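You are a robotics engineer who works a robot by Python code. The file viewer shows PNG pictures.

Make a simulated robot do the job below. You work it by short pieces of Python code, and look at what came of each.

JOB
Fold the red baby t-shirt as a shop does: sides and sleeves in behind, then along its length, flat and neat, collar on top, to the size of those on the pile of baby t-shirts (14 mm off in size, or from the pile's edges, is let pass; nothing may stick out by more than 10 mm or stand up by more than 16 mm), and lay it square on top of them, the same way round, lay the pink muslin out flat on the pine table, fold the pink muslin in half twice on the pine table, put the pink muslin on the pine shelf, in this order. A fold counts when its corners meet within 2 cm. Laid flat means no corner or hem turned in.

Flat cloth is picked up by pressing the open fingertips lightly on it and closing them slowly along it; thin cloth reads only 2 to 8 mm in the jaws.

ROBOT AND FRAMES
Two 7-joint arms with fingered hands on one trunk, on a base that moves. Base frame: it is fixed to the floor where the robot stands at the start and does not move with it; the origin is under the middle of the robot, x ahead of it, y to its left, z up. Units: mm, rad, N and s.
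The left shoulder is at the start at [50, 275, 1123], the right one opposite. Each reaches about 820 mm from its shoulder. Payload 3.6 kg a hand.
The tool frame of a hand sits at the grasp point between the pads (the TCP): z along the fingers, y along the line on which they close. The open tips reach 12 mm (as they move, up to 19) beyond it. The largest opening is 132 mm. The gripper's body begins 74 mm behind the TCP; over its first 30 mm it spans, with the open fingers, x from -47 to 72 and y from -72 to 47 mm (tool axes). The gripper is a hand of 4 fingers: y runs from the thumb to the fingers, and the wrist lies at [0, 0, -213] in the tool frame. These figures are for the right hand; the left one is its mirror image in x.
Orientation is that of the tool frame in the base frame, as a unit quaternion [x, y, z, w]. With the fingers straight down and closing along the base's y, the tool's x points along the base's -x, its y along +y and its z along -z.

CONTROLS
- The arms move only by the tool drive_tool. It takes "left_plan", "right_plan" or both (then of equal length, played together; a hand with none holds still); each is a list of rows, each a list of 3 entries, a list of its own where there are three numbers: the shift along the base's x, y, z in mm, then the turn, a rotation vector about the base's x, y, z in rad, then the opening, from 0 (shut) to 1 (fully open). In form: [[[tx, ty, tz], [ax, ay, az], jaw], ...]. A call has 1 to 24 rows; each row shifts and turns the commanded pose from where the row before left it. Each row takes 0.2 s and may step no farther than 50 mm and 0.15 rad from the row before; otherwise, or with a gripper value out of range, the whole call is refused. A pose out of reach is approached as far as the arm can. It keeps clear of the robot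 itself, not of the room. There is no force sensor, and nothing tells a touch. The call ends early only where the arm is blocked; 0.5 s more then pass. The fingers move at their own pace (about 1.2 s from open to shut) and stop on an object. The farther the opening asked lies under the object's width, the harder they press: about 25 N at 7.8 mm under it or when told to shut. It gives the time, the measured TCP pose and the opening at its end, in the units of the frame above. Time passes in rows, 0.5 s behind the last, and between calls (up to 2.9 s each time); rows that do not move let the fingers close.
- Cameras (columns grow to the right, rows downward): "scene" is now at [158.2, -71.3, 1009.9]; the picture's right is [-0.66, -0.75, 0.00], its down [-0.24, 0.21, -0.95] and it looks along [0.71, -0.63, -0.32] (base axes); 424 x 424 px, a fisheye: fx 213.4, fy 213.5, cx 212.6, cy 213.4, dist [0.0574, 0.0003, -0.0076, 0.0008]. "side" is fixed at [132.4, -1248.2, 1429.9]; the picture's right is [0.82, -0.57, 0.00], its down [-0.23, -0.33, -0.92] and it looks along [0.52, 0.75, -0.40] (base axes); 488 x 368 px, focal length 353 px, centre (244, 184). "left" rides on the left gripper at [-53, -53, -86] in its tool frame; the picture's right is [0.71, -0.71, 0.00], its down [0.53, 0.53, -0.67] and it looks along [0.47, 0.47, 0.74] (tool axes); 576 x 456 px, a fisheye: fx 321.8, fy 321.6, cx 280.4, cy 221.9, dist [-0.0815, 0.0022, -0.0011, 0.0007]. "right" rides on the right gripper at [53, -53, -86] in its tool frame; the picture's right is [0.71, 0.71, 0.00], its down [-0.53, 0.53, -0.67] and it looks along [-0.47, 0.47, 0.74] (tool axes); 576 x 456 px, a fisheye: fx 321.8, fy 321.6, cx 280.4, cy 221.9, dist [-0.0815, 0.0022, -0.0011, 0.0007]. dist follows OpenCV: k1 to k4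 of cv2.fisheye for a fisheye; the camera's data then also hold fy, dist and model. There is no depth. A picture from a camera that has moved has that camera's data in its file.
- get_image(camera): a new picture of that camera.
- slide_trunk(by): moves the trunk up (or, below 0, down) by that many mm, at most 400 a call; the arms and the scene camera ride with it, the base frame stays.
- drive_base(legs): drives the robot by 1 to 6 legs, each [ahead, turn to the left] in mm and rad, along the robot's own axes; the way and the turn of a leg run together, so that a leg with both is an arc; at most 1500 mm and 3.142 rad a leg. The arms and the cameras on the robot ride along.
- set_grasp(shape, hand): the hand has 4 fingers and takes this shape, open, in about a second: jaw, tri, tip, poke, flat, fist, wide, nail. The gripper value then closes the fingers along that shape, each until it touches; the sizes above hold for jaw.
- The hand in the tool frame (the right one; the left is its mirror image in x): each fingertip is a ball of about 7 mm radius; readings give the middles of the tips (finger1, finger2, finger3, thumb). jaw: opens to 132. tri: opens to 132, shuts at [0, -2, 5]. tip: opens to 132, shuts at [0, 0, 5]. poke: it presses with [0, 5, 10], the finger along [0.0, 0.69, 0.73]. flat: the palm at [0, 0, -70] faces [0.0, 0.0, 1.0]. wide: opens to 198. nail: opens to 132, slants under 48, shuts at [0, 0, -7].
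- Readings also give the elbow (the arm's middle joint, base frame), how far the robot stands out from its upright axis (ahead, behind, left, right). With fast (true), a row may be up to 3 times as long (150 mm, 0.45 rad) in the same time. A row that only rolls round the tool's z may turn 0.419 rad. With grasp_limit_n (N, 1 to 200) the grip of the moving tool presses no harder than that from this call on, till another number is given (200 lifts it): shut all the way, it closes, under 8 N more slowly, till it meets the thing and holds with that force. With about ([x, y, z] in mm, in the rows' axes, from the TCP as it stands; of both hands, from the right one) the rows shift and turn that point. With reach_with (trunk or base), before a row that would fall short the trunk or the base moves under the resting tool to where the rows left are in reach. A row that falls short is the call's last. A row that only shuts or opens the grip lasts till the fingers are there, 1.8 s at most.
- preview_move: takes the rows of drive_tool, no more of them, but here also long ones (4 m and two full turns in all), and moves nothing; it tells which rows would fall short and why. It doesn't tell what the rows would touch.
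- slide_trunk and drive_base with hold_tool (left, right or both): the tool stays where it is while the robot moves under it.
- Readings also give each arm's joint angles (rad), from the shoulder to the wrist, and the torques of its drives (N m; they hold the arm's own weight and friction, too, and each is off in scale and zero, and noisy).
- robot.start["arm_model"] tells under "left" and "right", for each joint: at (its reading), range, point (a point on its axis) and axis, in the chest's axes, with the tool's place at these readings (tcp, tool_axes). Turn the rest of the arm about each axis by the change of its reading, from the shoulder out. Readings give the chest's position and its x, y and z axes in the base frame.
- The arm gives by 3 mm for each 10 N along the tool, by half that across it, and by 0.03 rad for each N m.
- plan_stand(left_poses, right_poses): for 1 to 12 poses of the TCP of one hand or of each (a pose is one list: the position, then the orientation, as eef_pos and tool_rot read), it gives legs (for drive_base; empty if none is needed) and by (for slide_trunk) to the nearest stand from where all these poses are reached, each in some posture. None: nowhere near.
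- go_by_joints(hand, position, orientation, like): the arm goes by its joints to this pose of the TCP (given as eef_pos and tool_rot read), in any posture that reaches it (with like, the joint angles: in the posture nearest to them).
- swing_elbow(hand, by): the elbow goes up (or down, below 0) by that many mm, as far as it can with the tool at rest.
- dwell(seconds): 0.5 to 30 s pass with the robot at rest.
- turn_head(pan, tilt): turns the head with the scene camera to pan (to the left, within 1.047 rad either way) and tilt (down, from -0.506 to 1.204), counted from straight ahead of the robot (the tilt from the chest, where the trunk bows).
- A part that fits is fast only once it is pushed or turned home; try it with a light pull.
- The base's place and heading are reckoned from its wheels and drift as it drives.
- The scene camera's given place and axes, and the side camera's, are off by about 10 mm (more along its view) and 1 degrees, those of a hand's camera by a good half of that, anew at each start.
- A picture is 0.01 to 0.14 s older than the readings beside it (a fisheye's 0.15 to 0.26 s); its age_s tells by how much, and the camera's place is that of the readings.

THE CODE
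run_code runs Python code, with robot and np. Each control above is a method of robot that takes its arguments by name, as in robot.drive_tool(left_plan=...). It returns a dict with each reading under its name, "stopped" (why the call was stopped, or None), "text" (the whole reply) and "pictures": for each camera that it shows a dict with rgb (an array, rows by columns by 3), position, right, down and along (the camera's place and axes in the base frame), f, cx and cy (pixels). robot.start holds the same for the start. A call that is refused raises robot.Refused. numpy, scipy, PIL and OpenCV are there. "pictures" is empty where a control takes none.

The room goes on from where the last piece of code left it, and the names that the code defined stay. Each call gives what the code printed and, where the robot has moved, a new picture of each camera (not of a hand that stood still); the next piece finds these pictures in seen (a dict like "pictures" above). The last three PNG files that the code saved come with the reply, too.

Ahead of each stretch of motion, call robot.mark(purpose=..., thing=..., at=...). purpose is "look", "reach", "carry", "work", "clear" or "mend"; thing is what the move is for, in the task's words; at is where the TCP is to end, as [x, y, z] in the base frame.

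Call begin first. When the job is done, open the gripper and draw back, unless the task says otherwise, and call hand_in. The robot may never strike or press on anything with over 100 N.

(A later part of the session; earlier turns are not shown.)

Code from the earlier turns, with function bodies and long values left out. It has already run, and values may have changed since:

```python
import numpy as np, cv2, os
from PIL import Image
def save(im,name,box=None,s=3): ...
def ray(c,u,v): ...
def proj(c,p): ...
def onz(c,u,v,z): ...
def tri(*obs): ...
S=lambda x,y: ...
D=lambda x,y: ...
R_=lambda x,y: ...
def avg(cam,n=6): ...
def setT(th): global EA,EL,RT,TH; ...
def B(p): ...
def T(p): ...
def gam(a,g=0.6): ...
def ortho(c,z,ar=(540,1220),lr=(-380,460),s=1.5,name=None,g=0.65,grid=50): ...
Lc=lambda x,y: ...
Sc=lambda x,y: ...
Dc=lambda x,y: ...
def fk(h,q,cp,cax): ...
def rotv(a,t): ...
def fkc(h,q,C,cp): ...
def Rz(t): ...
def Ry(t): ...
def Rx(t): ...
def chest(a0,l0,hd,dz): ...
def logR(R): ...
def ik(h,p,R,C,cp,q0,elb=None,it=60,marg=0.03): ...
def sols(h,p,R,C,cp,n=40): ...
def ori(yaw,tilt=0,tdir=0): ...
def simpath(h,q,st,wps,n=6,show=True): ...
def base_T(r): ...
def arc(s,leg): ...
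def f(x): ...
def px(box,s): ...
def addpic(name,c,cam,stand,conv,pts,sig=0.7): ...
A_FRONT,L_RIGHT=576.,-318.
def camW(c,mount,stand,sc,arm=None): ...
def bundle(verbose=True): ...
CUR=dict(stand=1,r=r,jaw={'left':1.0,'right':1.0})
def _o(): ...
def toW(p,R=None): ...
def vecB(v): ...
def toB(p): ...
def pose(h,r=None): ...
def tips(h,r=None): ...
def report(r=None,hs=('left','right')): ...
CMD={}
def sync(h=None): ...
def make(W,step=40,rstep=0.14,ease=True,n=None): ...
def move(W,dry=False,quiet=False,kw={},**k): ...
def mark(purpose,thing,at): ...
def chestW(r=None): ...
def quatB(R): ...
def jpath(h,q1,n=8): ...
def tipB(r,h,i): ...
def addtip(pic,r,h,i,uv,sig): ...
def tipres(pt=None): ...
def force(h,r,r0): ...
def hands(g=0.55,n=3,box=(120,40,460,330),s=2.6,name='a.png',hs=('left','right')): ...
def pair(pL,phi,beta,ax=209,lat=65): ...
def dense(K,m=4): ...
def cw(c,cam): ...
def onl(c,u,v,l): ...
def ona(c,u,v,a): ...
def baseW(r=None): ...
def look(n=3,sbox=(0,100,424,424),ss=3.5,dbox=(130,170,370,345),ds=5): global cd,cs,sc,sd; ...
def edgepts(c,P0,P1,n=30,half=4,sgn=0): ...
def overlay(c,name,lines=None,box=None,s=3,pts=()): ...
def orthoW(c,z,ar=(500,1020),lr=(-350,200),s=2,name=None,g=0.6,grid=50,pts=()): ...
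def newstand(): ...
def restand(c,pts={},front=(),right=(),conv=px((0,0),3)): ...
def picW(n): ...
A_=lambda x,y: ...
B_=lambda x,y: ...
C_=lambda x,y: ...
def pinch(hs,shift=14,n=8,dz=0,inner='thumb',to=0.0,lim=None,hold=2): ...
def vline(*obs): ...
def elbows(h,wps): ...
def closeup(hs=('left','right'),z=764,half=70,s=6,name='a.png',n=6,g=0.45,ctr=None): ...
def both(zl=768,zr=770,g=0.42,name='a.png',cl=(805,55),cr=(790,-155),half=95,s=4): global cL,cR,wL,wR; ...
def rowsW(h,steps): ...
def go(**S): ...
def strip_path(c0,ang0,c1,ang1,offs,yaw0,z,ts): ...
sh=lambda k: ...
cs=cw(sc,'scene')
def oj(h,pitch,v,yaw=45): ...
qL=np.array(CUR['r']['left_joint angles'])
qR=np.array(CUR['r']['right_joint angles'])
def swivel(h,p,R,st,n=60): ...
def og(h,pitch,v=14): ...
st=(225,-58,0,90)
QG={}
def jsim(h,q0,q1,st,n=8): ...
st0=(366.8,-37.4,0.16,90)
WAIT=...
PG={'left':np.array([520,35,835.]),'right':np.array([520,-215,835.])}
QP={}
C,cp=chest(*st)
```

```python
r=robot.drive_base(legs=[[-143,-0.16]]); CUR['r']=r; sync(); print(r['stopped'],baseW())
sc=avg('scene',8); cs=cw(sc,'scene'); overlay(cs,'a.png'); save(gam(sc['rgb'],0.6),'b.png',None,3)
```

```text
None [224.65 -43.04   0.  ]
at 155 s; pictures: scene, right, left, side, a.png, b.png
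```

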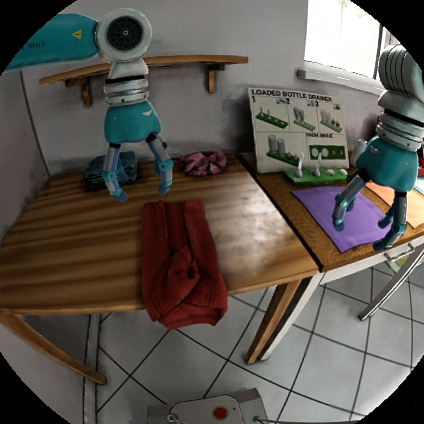

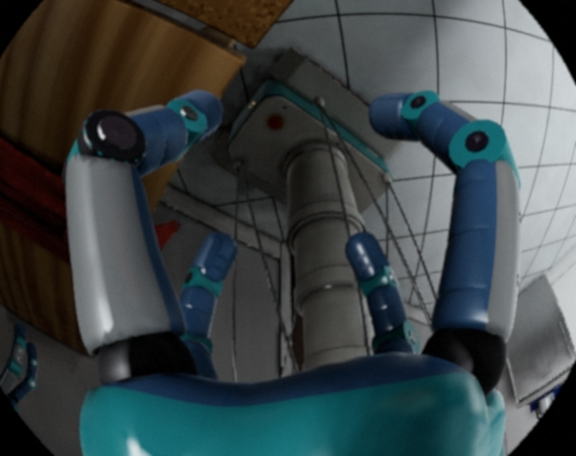

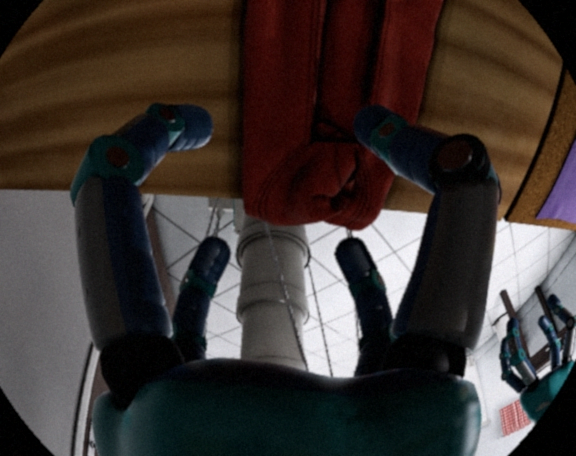

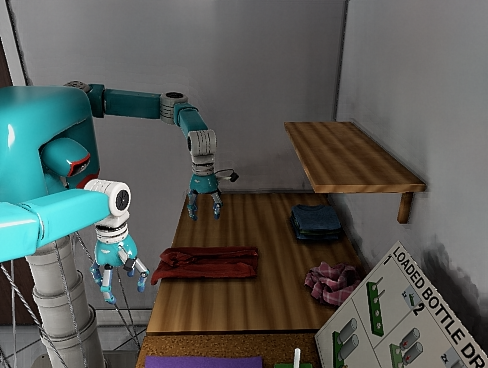

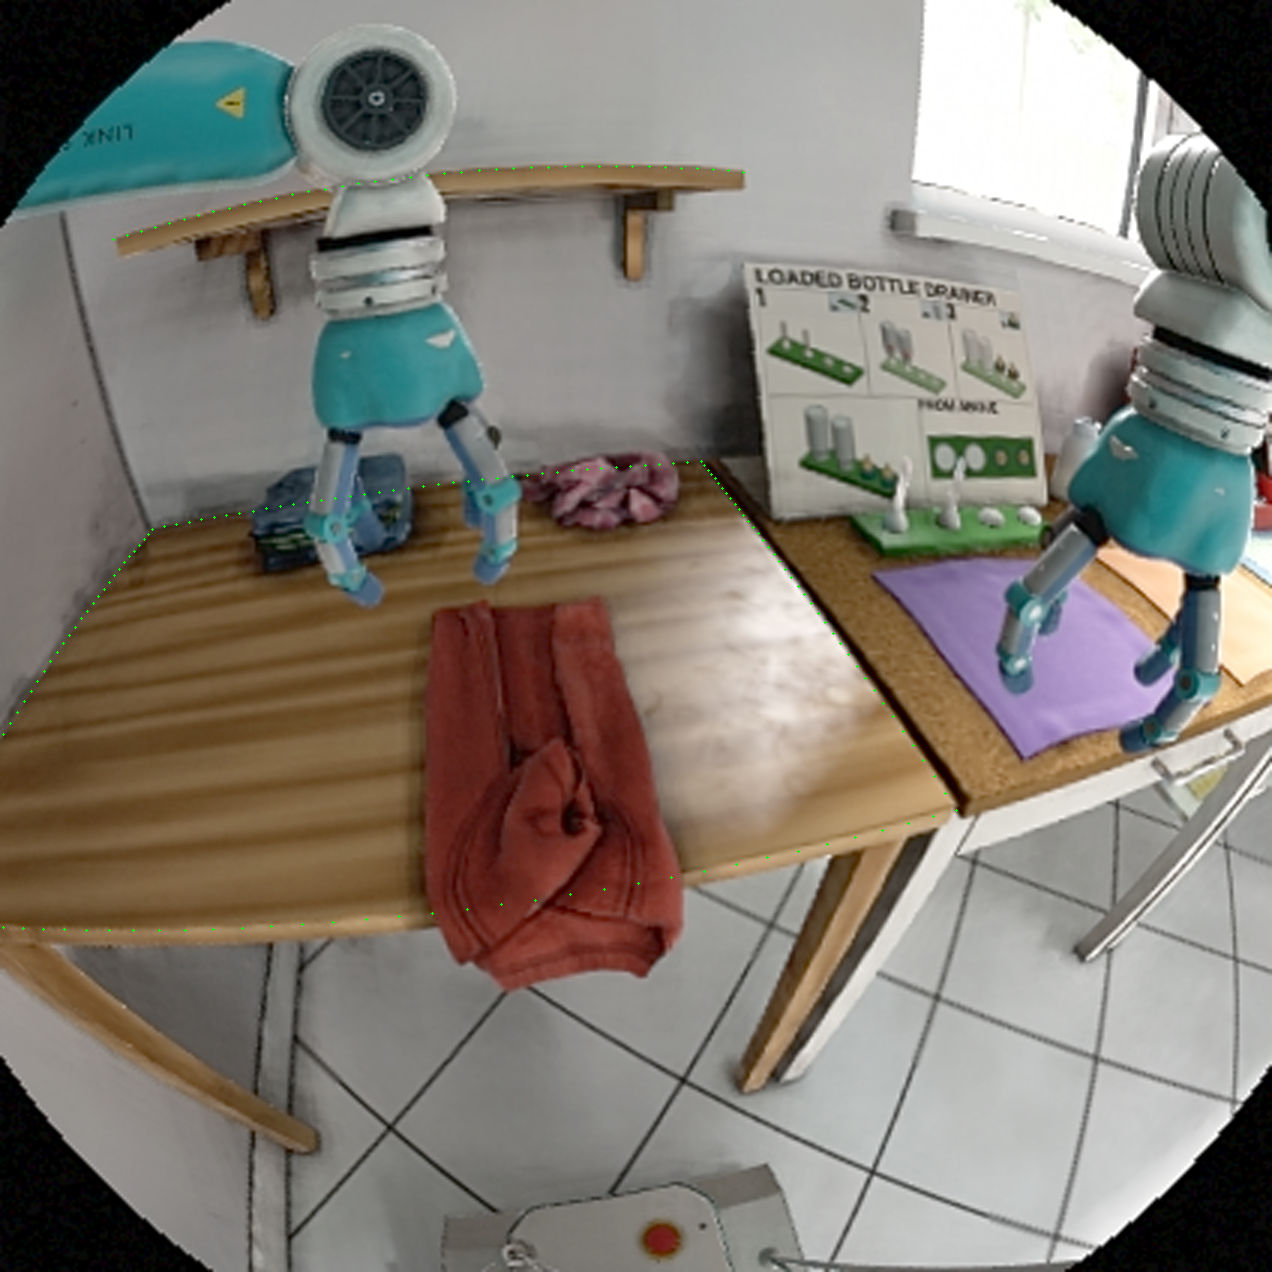

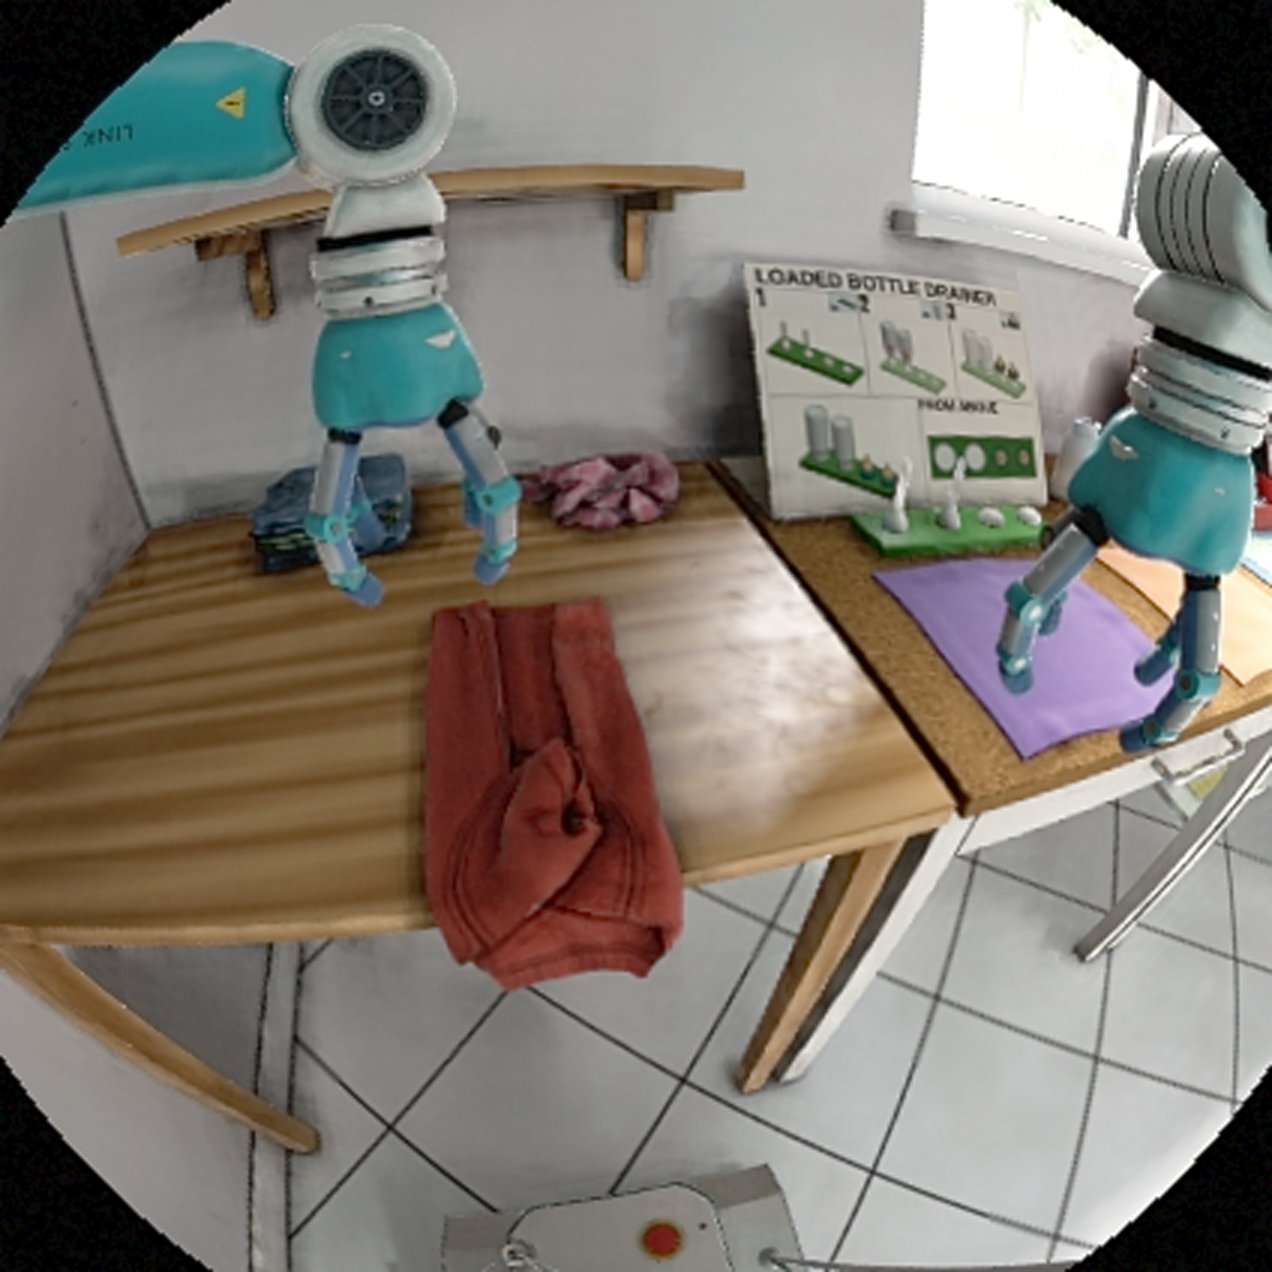

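```python
restand(sc,dict(tFR=(955,808),tBL=(150,529),shFL=(117,240),shFR=(744,171)),front=[(20,927),(300,922),(750,868),(880,830)],right=[(720,482),(850,660)])
cs=cw(sc,'scene'); sd=avg('side',8); cd=cw(sd,'side')
save(gam(sc['rgb'],0.55),'a.png',(130,240,240,340),12); save(gam(sd['rgb'],0.55),'b.png',(140,238,200,298),18)
C,cp=chestW()
PG={'left':np.array([510,25,812.]),'right':np.array([510,-190,812.])}
for h in PG:
    q1,e,pts=ik(h,PG[h],og(h,24),C,cp,QG[h],elb=np.array([260,-43+(360 if h=='left' else -400),870.])); print(e,q1,pts[3].round()); QP[h]=q1; jpath(h,q1)
```

```text
stand change [ 0.2  -2.45] 0.23 res [ 0.4  1.4  1.6 -0.5 -1.  -0.4  0.1  0.3 -0.4  0.8 -2.5  0.9 -1.4  1.3] base [224.86 -45.48   0.  ]
4.478502757964839e-13 [-0.02  0.49 -1.29  2.14 -0.98 -1.14 -0.98] [247. 357. 901.]
0.00 tcp [699. -10. 915.] z [-0.   -0.01 -1.  ] wr [ 699.   -8. 1130.] elb [ 581.  253. 1171.]
0.12 tcp [638. -69. 863.] z [-0.15 -0.35 -0.92] wr [ 670.    7. 1062.] elb [ 568.  273. 1116.]
0.25 tcp [ 583. -120.  849.] z [-0.22 -0.66 -0.72] wr [ 630.   22. 1003.] elb [ 544.  291. 1063.]
0.38 tcp [ 547. -155.  861.] z [-0.17 -0.88 -0.44] wr [583.  35. 956.] elb [ 510.  309. 1016.]
0.50 tcp [ 535. -165.  882.] z [ 0.02 -0.98 -0.18] wr [530.  46. 921.] elb [469. 324. 975.]
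0.62 tcp [ 542. -149.  894.] z [ 0.31 -0.95 -0.02] wr [475.  56. 899.] elb [420. 337. 942.]
0.75 tcp [ 551. -107.  885.] z [ 0.61 -0.79 -0.01] wr [421.  64. 888.] elb [365. 347. 918.]
0.88 tcp [545. -46. 855.] z [ 0.83 -0.54 -0.15] wr [368.  71. 887.] elb [307. 353. 904.]
1.00 tcp [510.  25. 812.] z [ 0.89 -0.24 -0.39] wr [320.  77. 897.] elb [247. 357. 901.]
3.1110922737784844e-13 [-0.09  0.71 -1.2   2.25 -0.98 -1.03 -0.89] [ 229. -514.  936.]
0.00 tcp [ 551. -326.  905.] z [ 0. -0. -1.] wr [ 551. -326. 1120.] elb [ 446. -587. 1189.]
0.12 tcp [ 506. -246.  877.] z [-0.14  0.34 -0.93] wr [ 537. -320. 1076.] elb [ 443. -584. 1149.]
0.25 tcp [ 473. -173.  878.] z [-0.21  0.65 -0.73] wr [ 517. -313. 1035.] elb [ 433. -580. 1108.]
0.38 tcp [ 461. -117.  897.] z [-0.14  0.87 -0.47] wr [ 491. -304.  999.] elb [ 415. -575. 1068.]
0.50 tcp [471. -86. 917.] z [ 0.05  0.97 -0.23] wr [ 461. -295.  967.] elb [ 389. -567. 1031.]
0.62 tcp [497. -81. 924.] z [ 0.32  0.94 -0.08] wr [ 428. -283.  940.] elb [ 357. -558.  998.]
0.75 tcp [ 523. -101.  907.] z [ 0.61  0.79 -0.06] wr [ 392. -271.  920.] elb [ 318. -546.  970.]
0.88 tcp [ 532. -141.  867.] z [ 0.82  0.54 -0.18] wr [ 356. -257.  905.] elb [ 275. -532.  949.]
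1.00 tcp [ 510. -190.  812.] z [ 0.89  0.24 -0.39] wr [ 319. -242.  897.] elb [ 229. -514.  936.]
at 155 s; pictures: a.png, b.png
```

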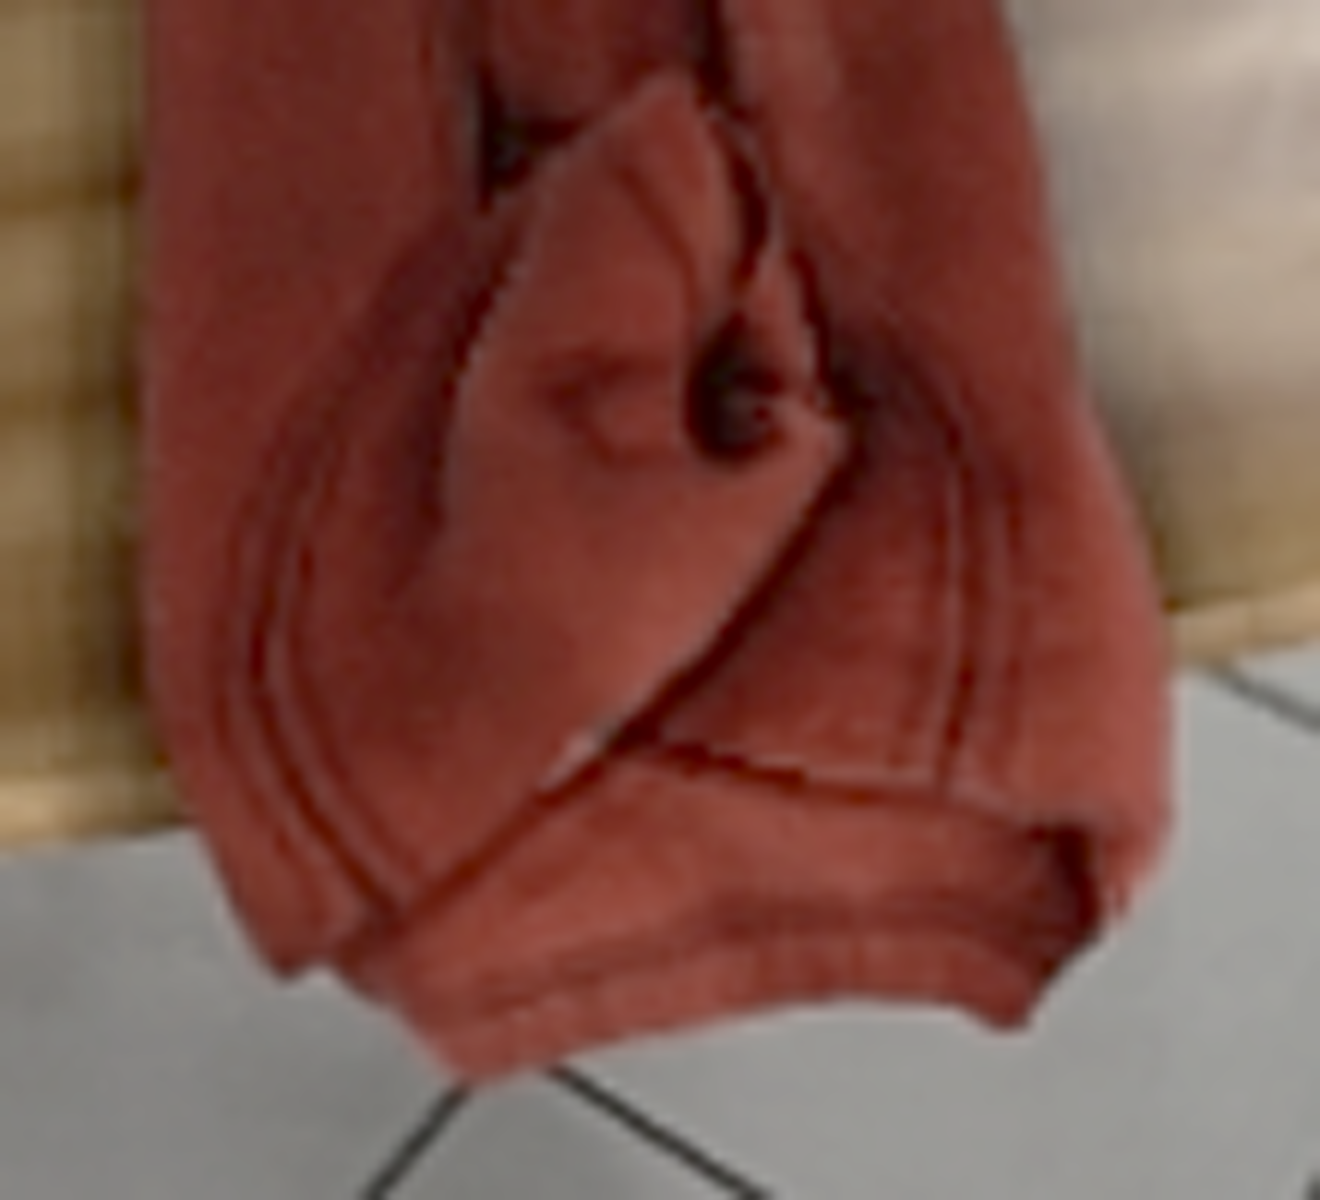

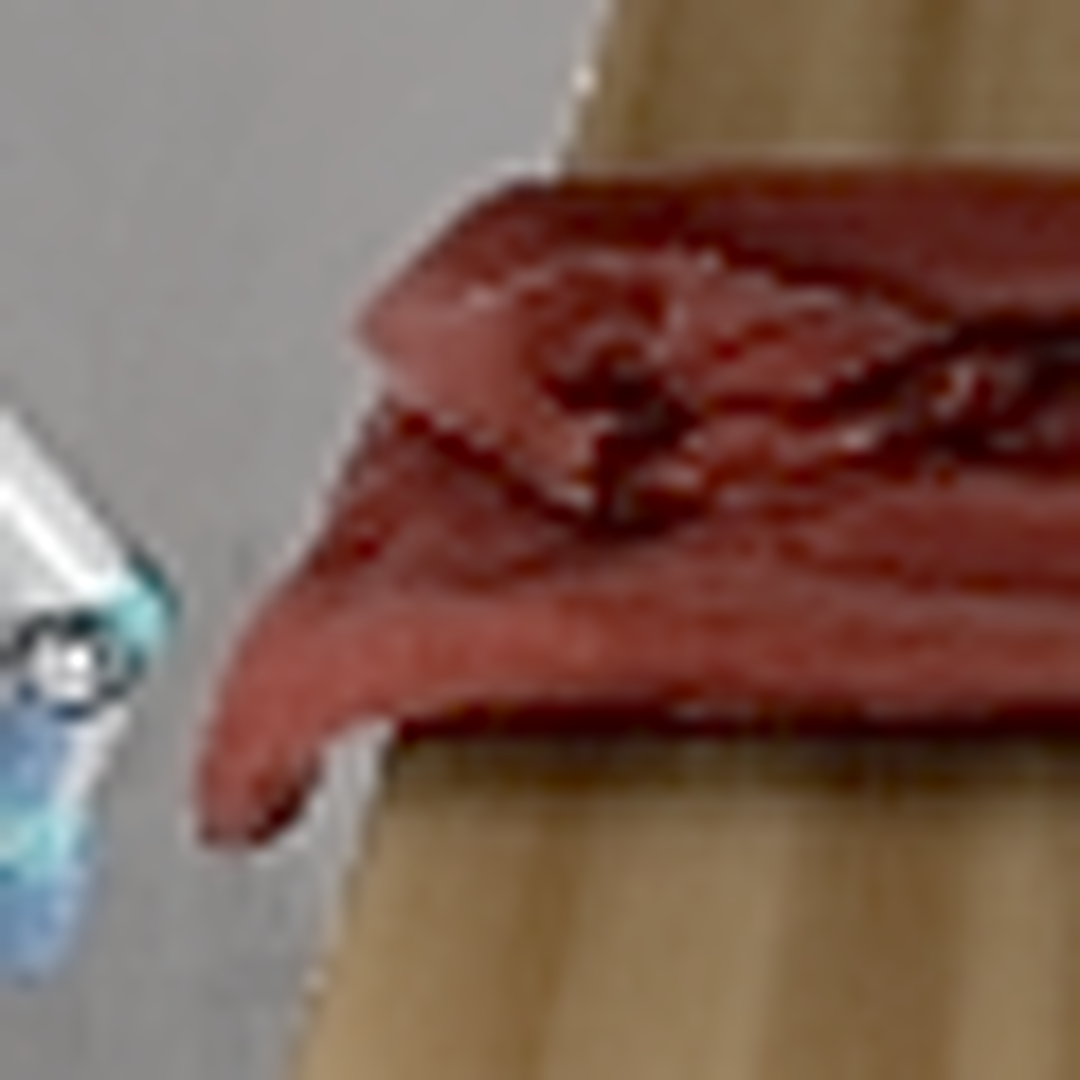

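```python
def gj(h,p,R,q):
    r=robot.go_by_joints(hand=h,position=toB(np.array(p,float)).tolist(),orientation=list(quatB(R)),like=np.array(q).tolist()); CUR['r']=r
    CMD[h]=(np.array(p,float),R)
    if r['stopped']: print('STOPPED',r['text'][:500]); sync()
    report(r,(h,)); return r
PG={'left':np.array([512,22,828.]),'right':np.array([510,-185,820.])}
for h in PG:
    q1,e,pts=ik(h,PG[h],og(h,24),C,cp,QG[h],elb=np.array([260,-45+(360 if h=='left' else -400),870.])); QP[h]=q1; print(e,pts[3].round())
mark('reach','red baby t-shirt',(563,-6,762))
r=gj('left',PG['left'],og('left',24),QP['left'])
```

```text
6.654251158600395e-13 [247. 353. 899.]
3.0238821491300057e-13 [ 231. -511.  933.]
t 158.8 stopped None
left tcp [511.8  22.  828.1] z [ 0.88 -0.24 -0.4 ] y [-0.45 -0.68 -0.58] w 72.9 elb [243. 352. 899.] q [-0.03  0.47 -1.26  2.19 -0.94 -1.15 -1.06]
    tips [[-0.1, 42.7, 6.6], [0.1, -42.7, 4.8]] tq [ 1.31  0.42  0.92  4.42 -0.5   0.08 -0.04]
at 159 s; pictures: scene, left, side
```

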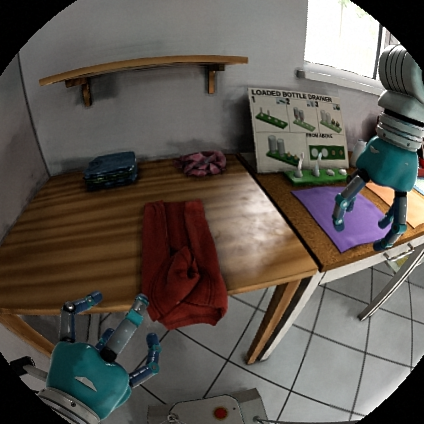

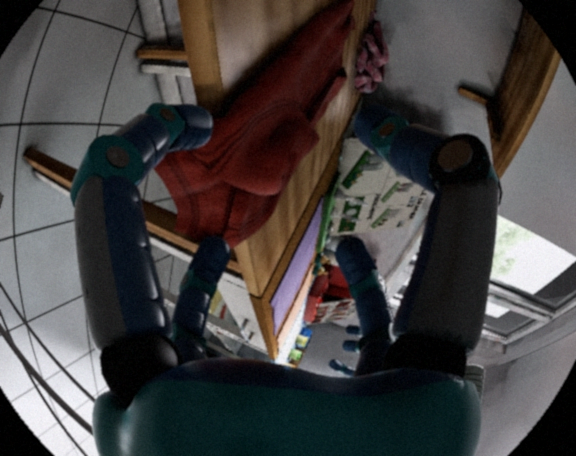

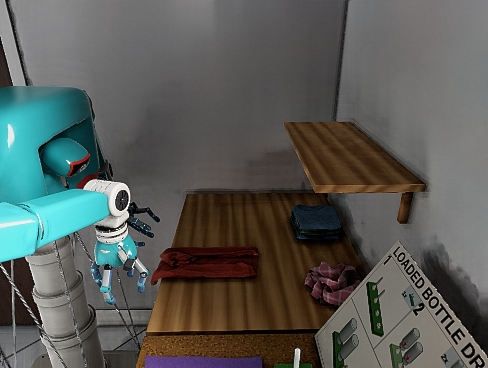

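```python
mark('reach','red baby t-shirt',(563,-108,762))
r=gj('right',PG['right'],og('right',24),QP['right'])
cR=avg('right',10); cL=avg('left',10); wR=cw(cR,'right'); wL=cw(cL,'left'); sc=avg('scene',8); cs=cw(sc,'scene')
def edgeov(c,w,name,box,s,g=0.5,pts=()):
    im=cv2.resize(gam(c['rgb'],g)[box[1]:box[3],box[0]:box[2]],None,fx=s,fy=s,interpolation=cv2.INTER_CUBIC)
    for uv in proj(w,np.linspace([A_FRONT,200,759.5],[A_FRONT,-318,759.5],105)): cv2.circle(im,tuple(((uv-box[:2]+.5)*s-.5).round().astype(int).tolist()),1,(0,255,0),-1)
    for p in pts: cv2.circle(im,tuple(((proj(w,p)-box[:2]+.5)*s-.5).round().astype(int).tolist()),5,(255,255,0),1)
    if name: Image.fromarray(im).save(name)
    return im
edgeov(cL,wL,'a.png',(110,0,390,320),4); edgeov(cR,wR,'b.png',(190,0,470,320),4); edgeov(sc,cs,'c.png',(120,250,260,360),9)
```

```text
t 162.8 stopped None
right tcp [ 510. -185.  820.] z [ 0.88  0.25 -0.4 ] y [-0.45  0.68 -0.58] w 72.3 elb [ 235. -513.  934.] q [-0.07  0.7  -1.22  2.27 -0.95 -1.06 -0.93]
    tips [[0.6, 42.7, 5.2], [-0.8, -43.5, 4.6]] tq [ 1.63  2.54  2.12  4.57 -0.5   0.33 -0.03]
at 163 s; pictures: scene, right, side, a.png, b.png, c.png
```

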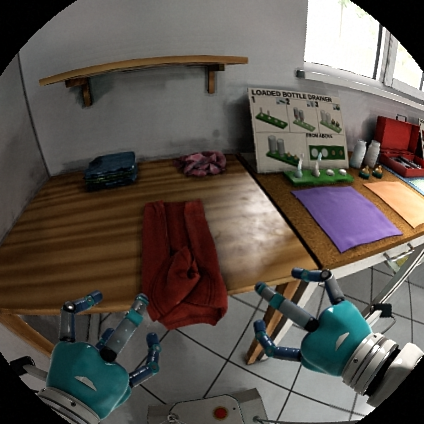

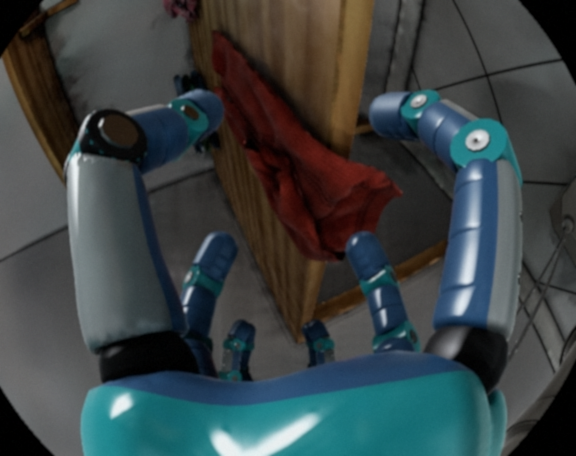

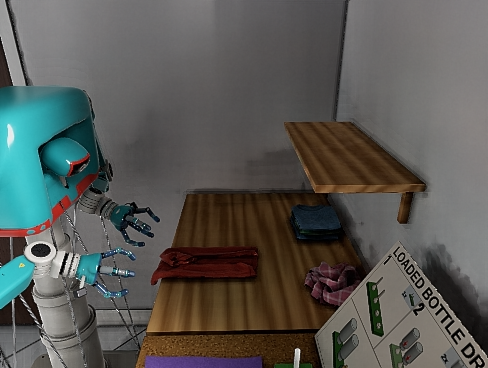

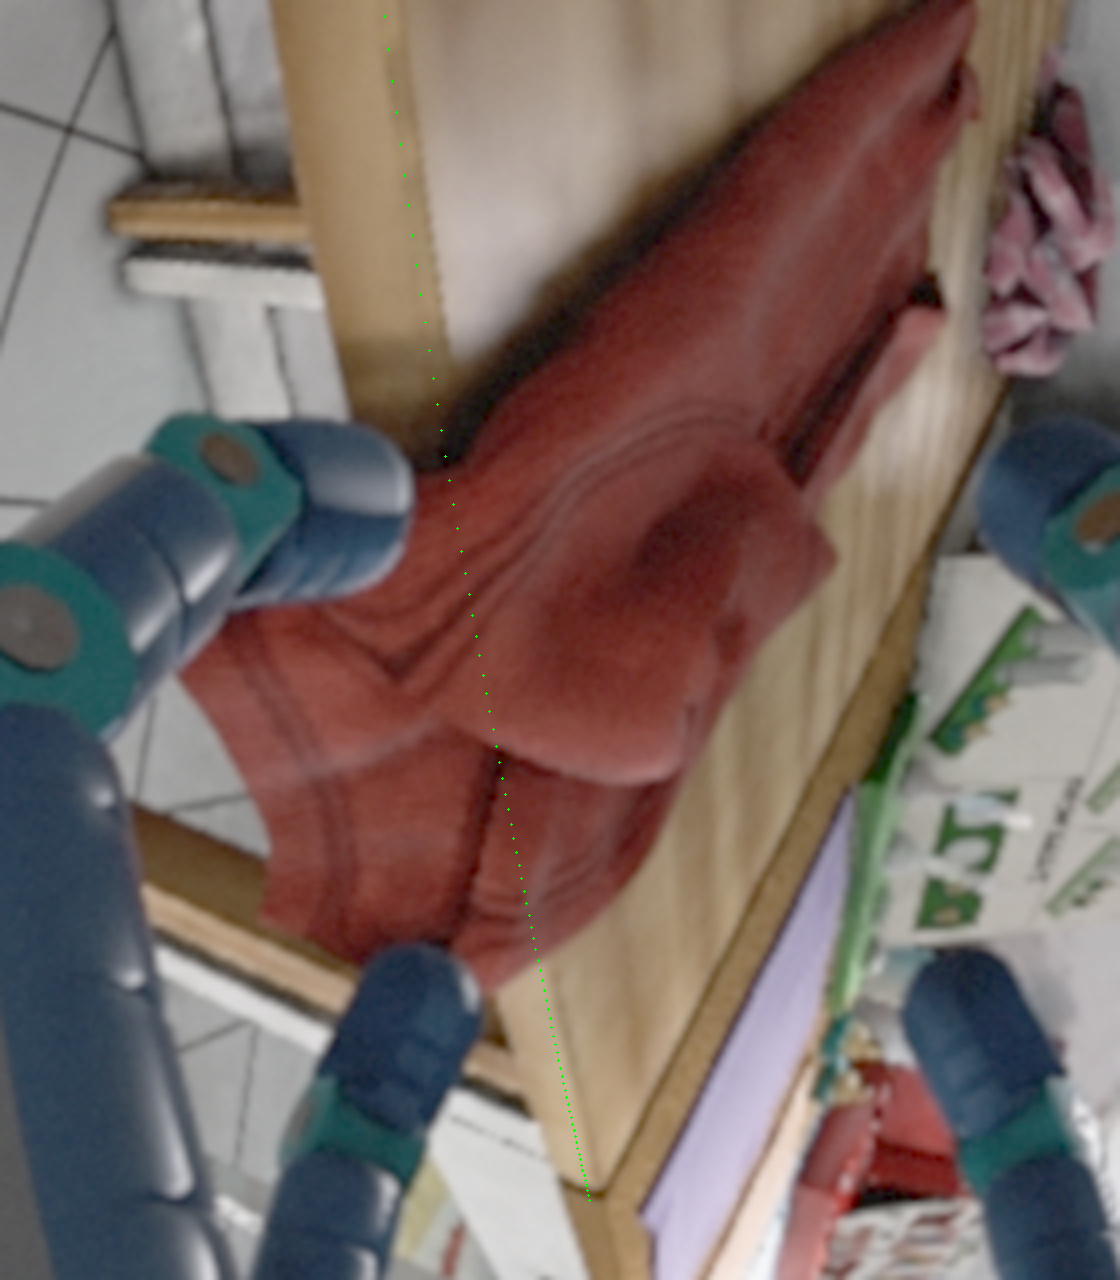

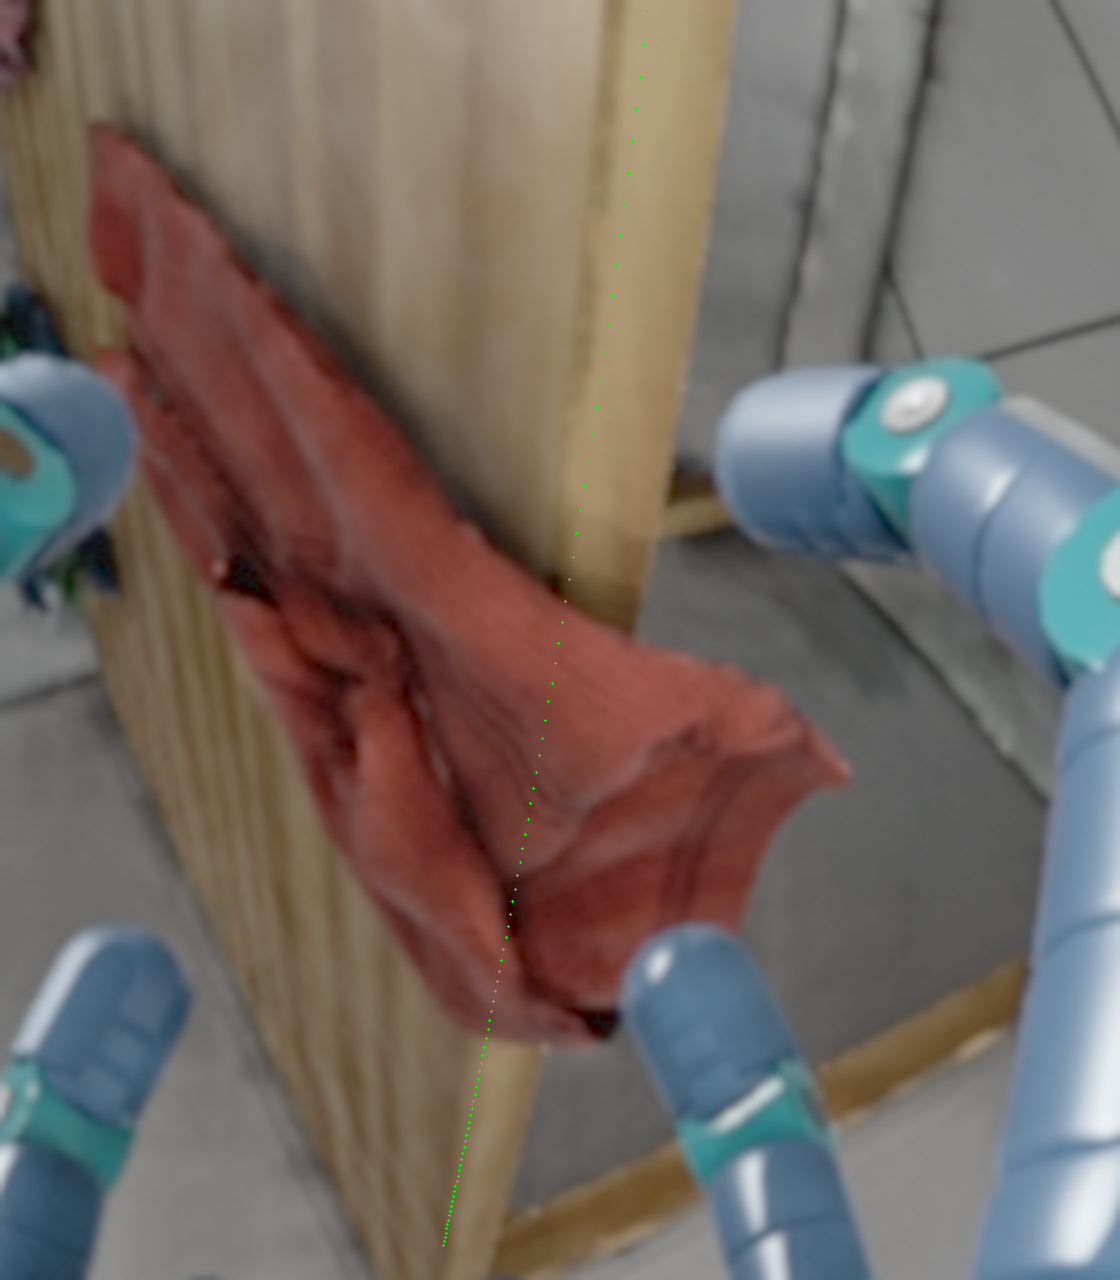

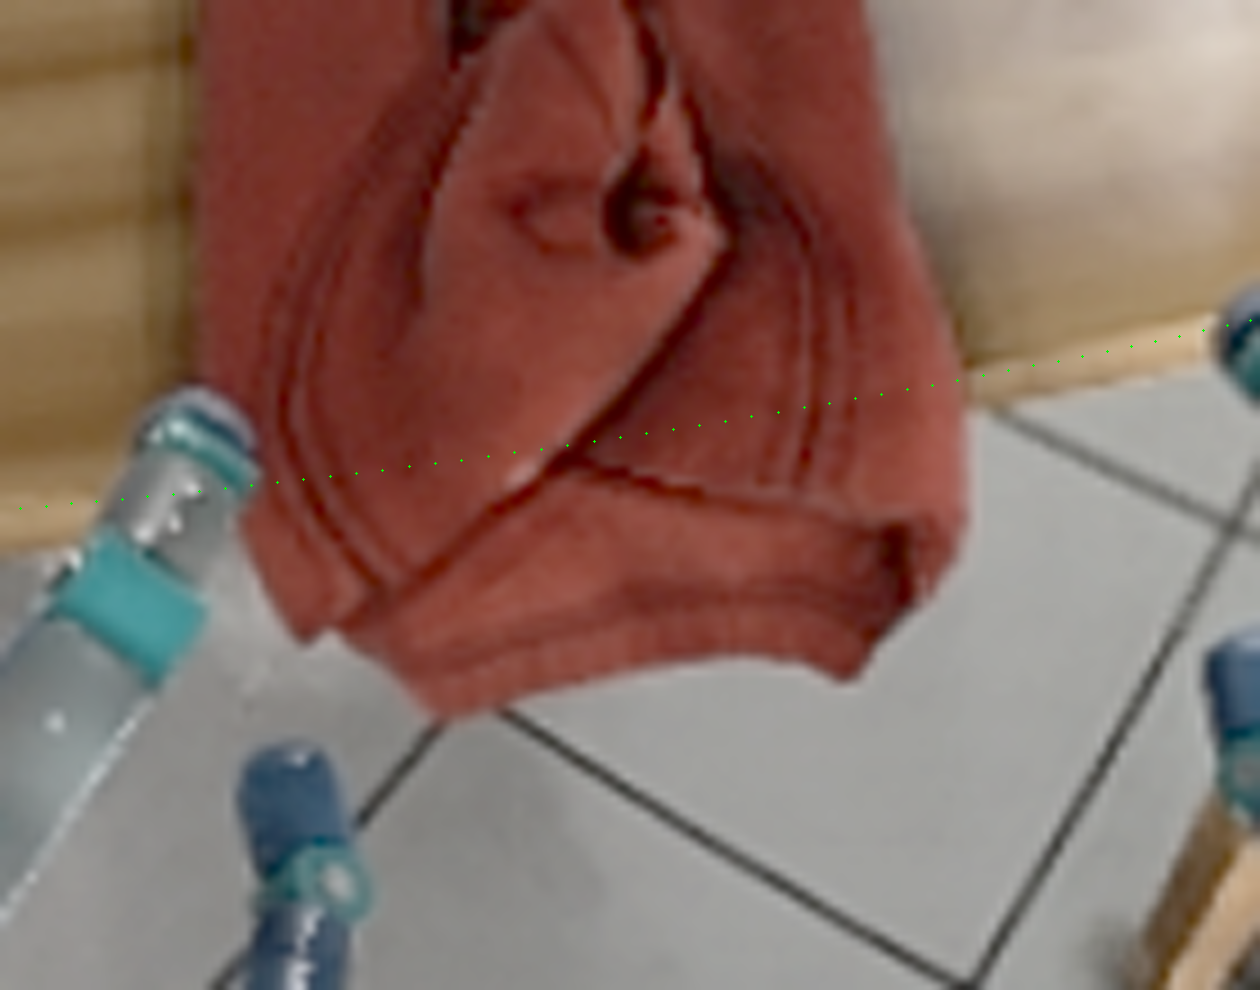

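```python
pl=px((110,0),4); pr=px((190,0),4); pc=px((120,250),9)
F={'neckL':[(wL,*pl(182,672)),(cs,*pc(447,720))],
'neckR':[(wL,*pl(262,918)),(wR,*pr(850,775)),(cs,*pc(848,680))],
'shL':[(wR,*pr(600,1045)),(cs,*pc(305,642))],
'shR':[(wR,*pr(770,690)),(cs,*pc(925,600))],
'flapR notch':[(wR,*pr(700,735)),(cs,*pc(900,522))],
'flapL seam':[(wL,*pl(400,675)),(cs,*pc(390,590))],
'cross':[(wL,*pl(498,750)),(wR,*pr(512,890)),(cs,*pc(560,460))],
'collar mid':[(wL,*pl(268,830)),(wR,*pr(765,850)),(cs,*pc(700,658))],
'cuff top':[(wL,*pl(690,765)),(cs,*pc(722,240))],
'cuff low':[(wL,*pl(835,560)),(wR,*pr(220,570))],
}
for k,v in F.items(): p,e=tri(*v); print(k,p.round(),e)
print('edges on z=765',[onz(cs,*pc(*u),765).round() for u in ((200,300),(240,515),(965,400),(965,520),(900,220))])
```

```text
neckL [539. -23. 727.] [0.1, 0.1]
neckR [ 539. -102.  716.] [1.6, 1.8, 2.3]
shL [551.  -0. 743.] [0.5, 0.5]
shR [ 550. -118.  728.] [3.3, 3.3]
flapR notch [ 554. -113.  744.] [1.7, 1.7]
flapL seam [548. -20. 765.] [0.2, 0.2]
cross [568. -55. 766.] [2.2, 1.8, 2.6]
collar mid [545. -74. 723.] [1.7, 1.7, 2.2]
cuff top [598. -87. 789.] [1.5, 1.5]
cuff low [662. -78. 796.] [2.5, 2.5]
edges on z=765 [array([616.,  15., 765.]), array([567.,   7., 765.]), array([ 568., -128.,  765.]), array([ 544., -122.,  765.]), array([ 612., -126.,  765.])]
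at 163 s; pictures: none, as the robot has not moved
```

```python
V=17
WS={'left':[((516,42,785),og('left',16,V),0.9),((522,38,754),og('left',12,V),0.9),((556,7,752),og('left',12,V),0.9)],
    'right':[((514,-168,778),og('right',16,V),0.9),((522,-156,744),og('right',12,V),0.9),((556,-123,743),og('right',12,V),0.9)]}
move(WS,dry=True,step=25)
for h in WS: elbows(h,[w[:2] for w in WS[h]])
```

```text
rows 7
every row is in reach
left fingertips at the last pose, as now bent (base frame): [[486.0, -290.0, 719.0], [438.0, -328.0, 723.0], [449.0, -335.0, 783.0], [496.0, -297.0, 779.0]]
right fingertips at the last pose, as now bent (base frame): [[381.0, -442.0, 710.0], [399.0, -384.0, 714.0], [410.0, -392.0, 774.0], [391.0, -449.0, 770.0]]
l [516.  42. 785.] err 0 elb [238. 375. 910.] wr [318. 105. 842.] [-0.04  0.56 -1.28  1.98 -1.24 -0.97 -0.72]
l [522.  38. 754.] err 0 elb [245. 359. 902.] wr [321. 101. 797.] [-0.02  0.5  -1.3   1.79 -1.42 -0.96 -0.53]
l [556.   7. 752.] err 0 elb [268. 329. 891.] wr [355.  70. 795.] [ 0.05  0.4  -1.27  1.7  -1.35 -0.94 -0.57]
r [ 514. -168.  778.] err 0 elb [ 231. -493.  922.] wr [ 316. -231.  835.] [-0.08  0.63 -1.25  2.   -1.28 -0.93 -0.64]
r [ 522. -156.  744.] err 0 elb [ 240. -469.  908.] wr [ 321. -219.  787.] [-0.05  0.54 -1.27  1.78 -1.46 -0.94 -0.46]
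r [ 556. -123.  743.] err 0 elb [ 263. -438.  895.] wr [ 355. -186.  786.] [ 0.02  0.44 -1.24  1.69 -1.39 -0.91 -0.51]
at 163 s; pictures: scene, side
```

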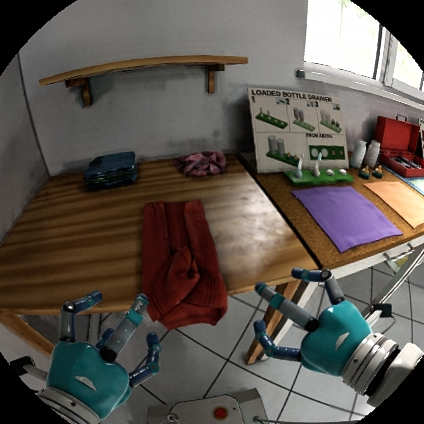

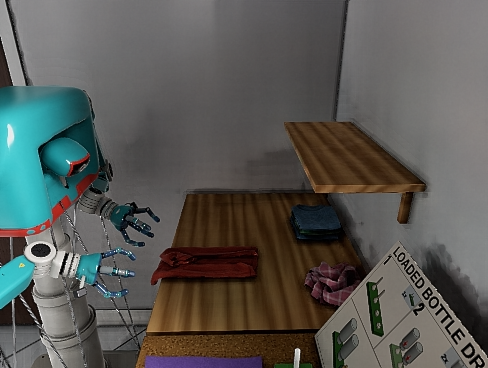

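```python
WS={'left':[((516,42,785),og('left',16,15),0.9),((528,36,753),og('left',8,13),0.9),((564,8,751),og('left',6,11),0.9)],
    'right':[((514,-168,778),og('right',16,15),0.9),((528,-154,744),og('right',8,13),0.9),((564,-124,742),og('right',6,11),0.9)]}
r=move(WS,step=20)
print(tips('left').round(),tips('right').round())
def views():
    global cR,cL,wR,wL,sc,cs,sd,cd
    cR=avg('right',8); cL=avg('left',8); wR=cw(cR,'right'); wL=cw(cL,'left'); sc=avg('scene',6); cs=cw(sc,'scene'); sd=avg('side',4); cd=cw(sd,'side')
views()
i1=edgeov(cL,wL,None,(60,0,520,380),1.9); i2=edgeov(cR,wR,None,(60,0,520,380),1.9)
Image.fromarray(np.hstack([np.rot90(i1),np.rot90(i2,-1)])).save('a.png')
edgeov(sc,cs,'b.png',(90,240,290,400),6); save(gam(sd['rgb'],0.55),'c.png',(100,215,220,325),9)
```

```text
t 164.8 stopped None
left tcp [563.9   7.9 750.9] z [ 0.98 -0.19 -0.1 ] y [-0.21 -0.7  -0.69] w 118.2 elb [266. 301. 883.] q [ 0.04  0.3  -1.25  1.56 -1.51 -1.04 -0.49]
    tips [[-0.5, 66.2, 4.8], [0.7, -66.7, 4.4]] tq [ 2.81 -1.58  0.92  3.88 -0.5  -0.17 -0.03]
right tcp [ 564.5 -123.6  741.9] z [ 0.98  0.19 -0.1 ] y [-0.21  0.7  -0.69] w 119.1 elb [ 262. -409.  886.] q [ 0.02  0.34 -1.23  1.56 -1.54 -1.02 -0.44]
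    tips [[0.1, 65.8, 6.3], [0.4, -66.0, 5.4]] tq [ 2.31 -0.91  2.13  4.28 -0.39 -0.09 -0.1 ]
[[573.  52. 703.]
 [555. -39. 704.]
 [565. -39. 797.]
 [582.  53. 797.]] [[ 573. -168.  694.]
 [ 557.  -77.  696.]
 [ 565.  -77.  788.]
 [ 583. -169.  787.]]
at 165 s; pictures: scene, right, left, side, a.png, b.png, c.png
```

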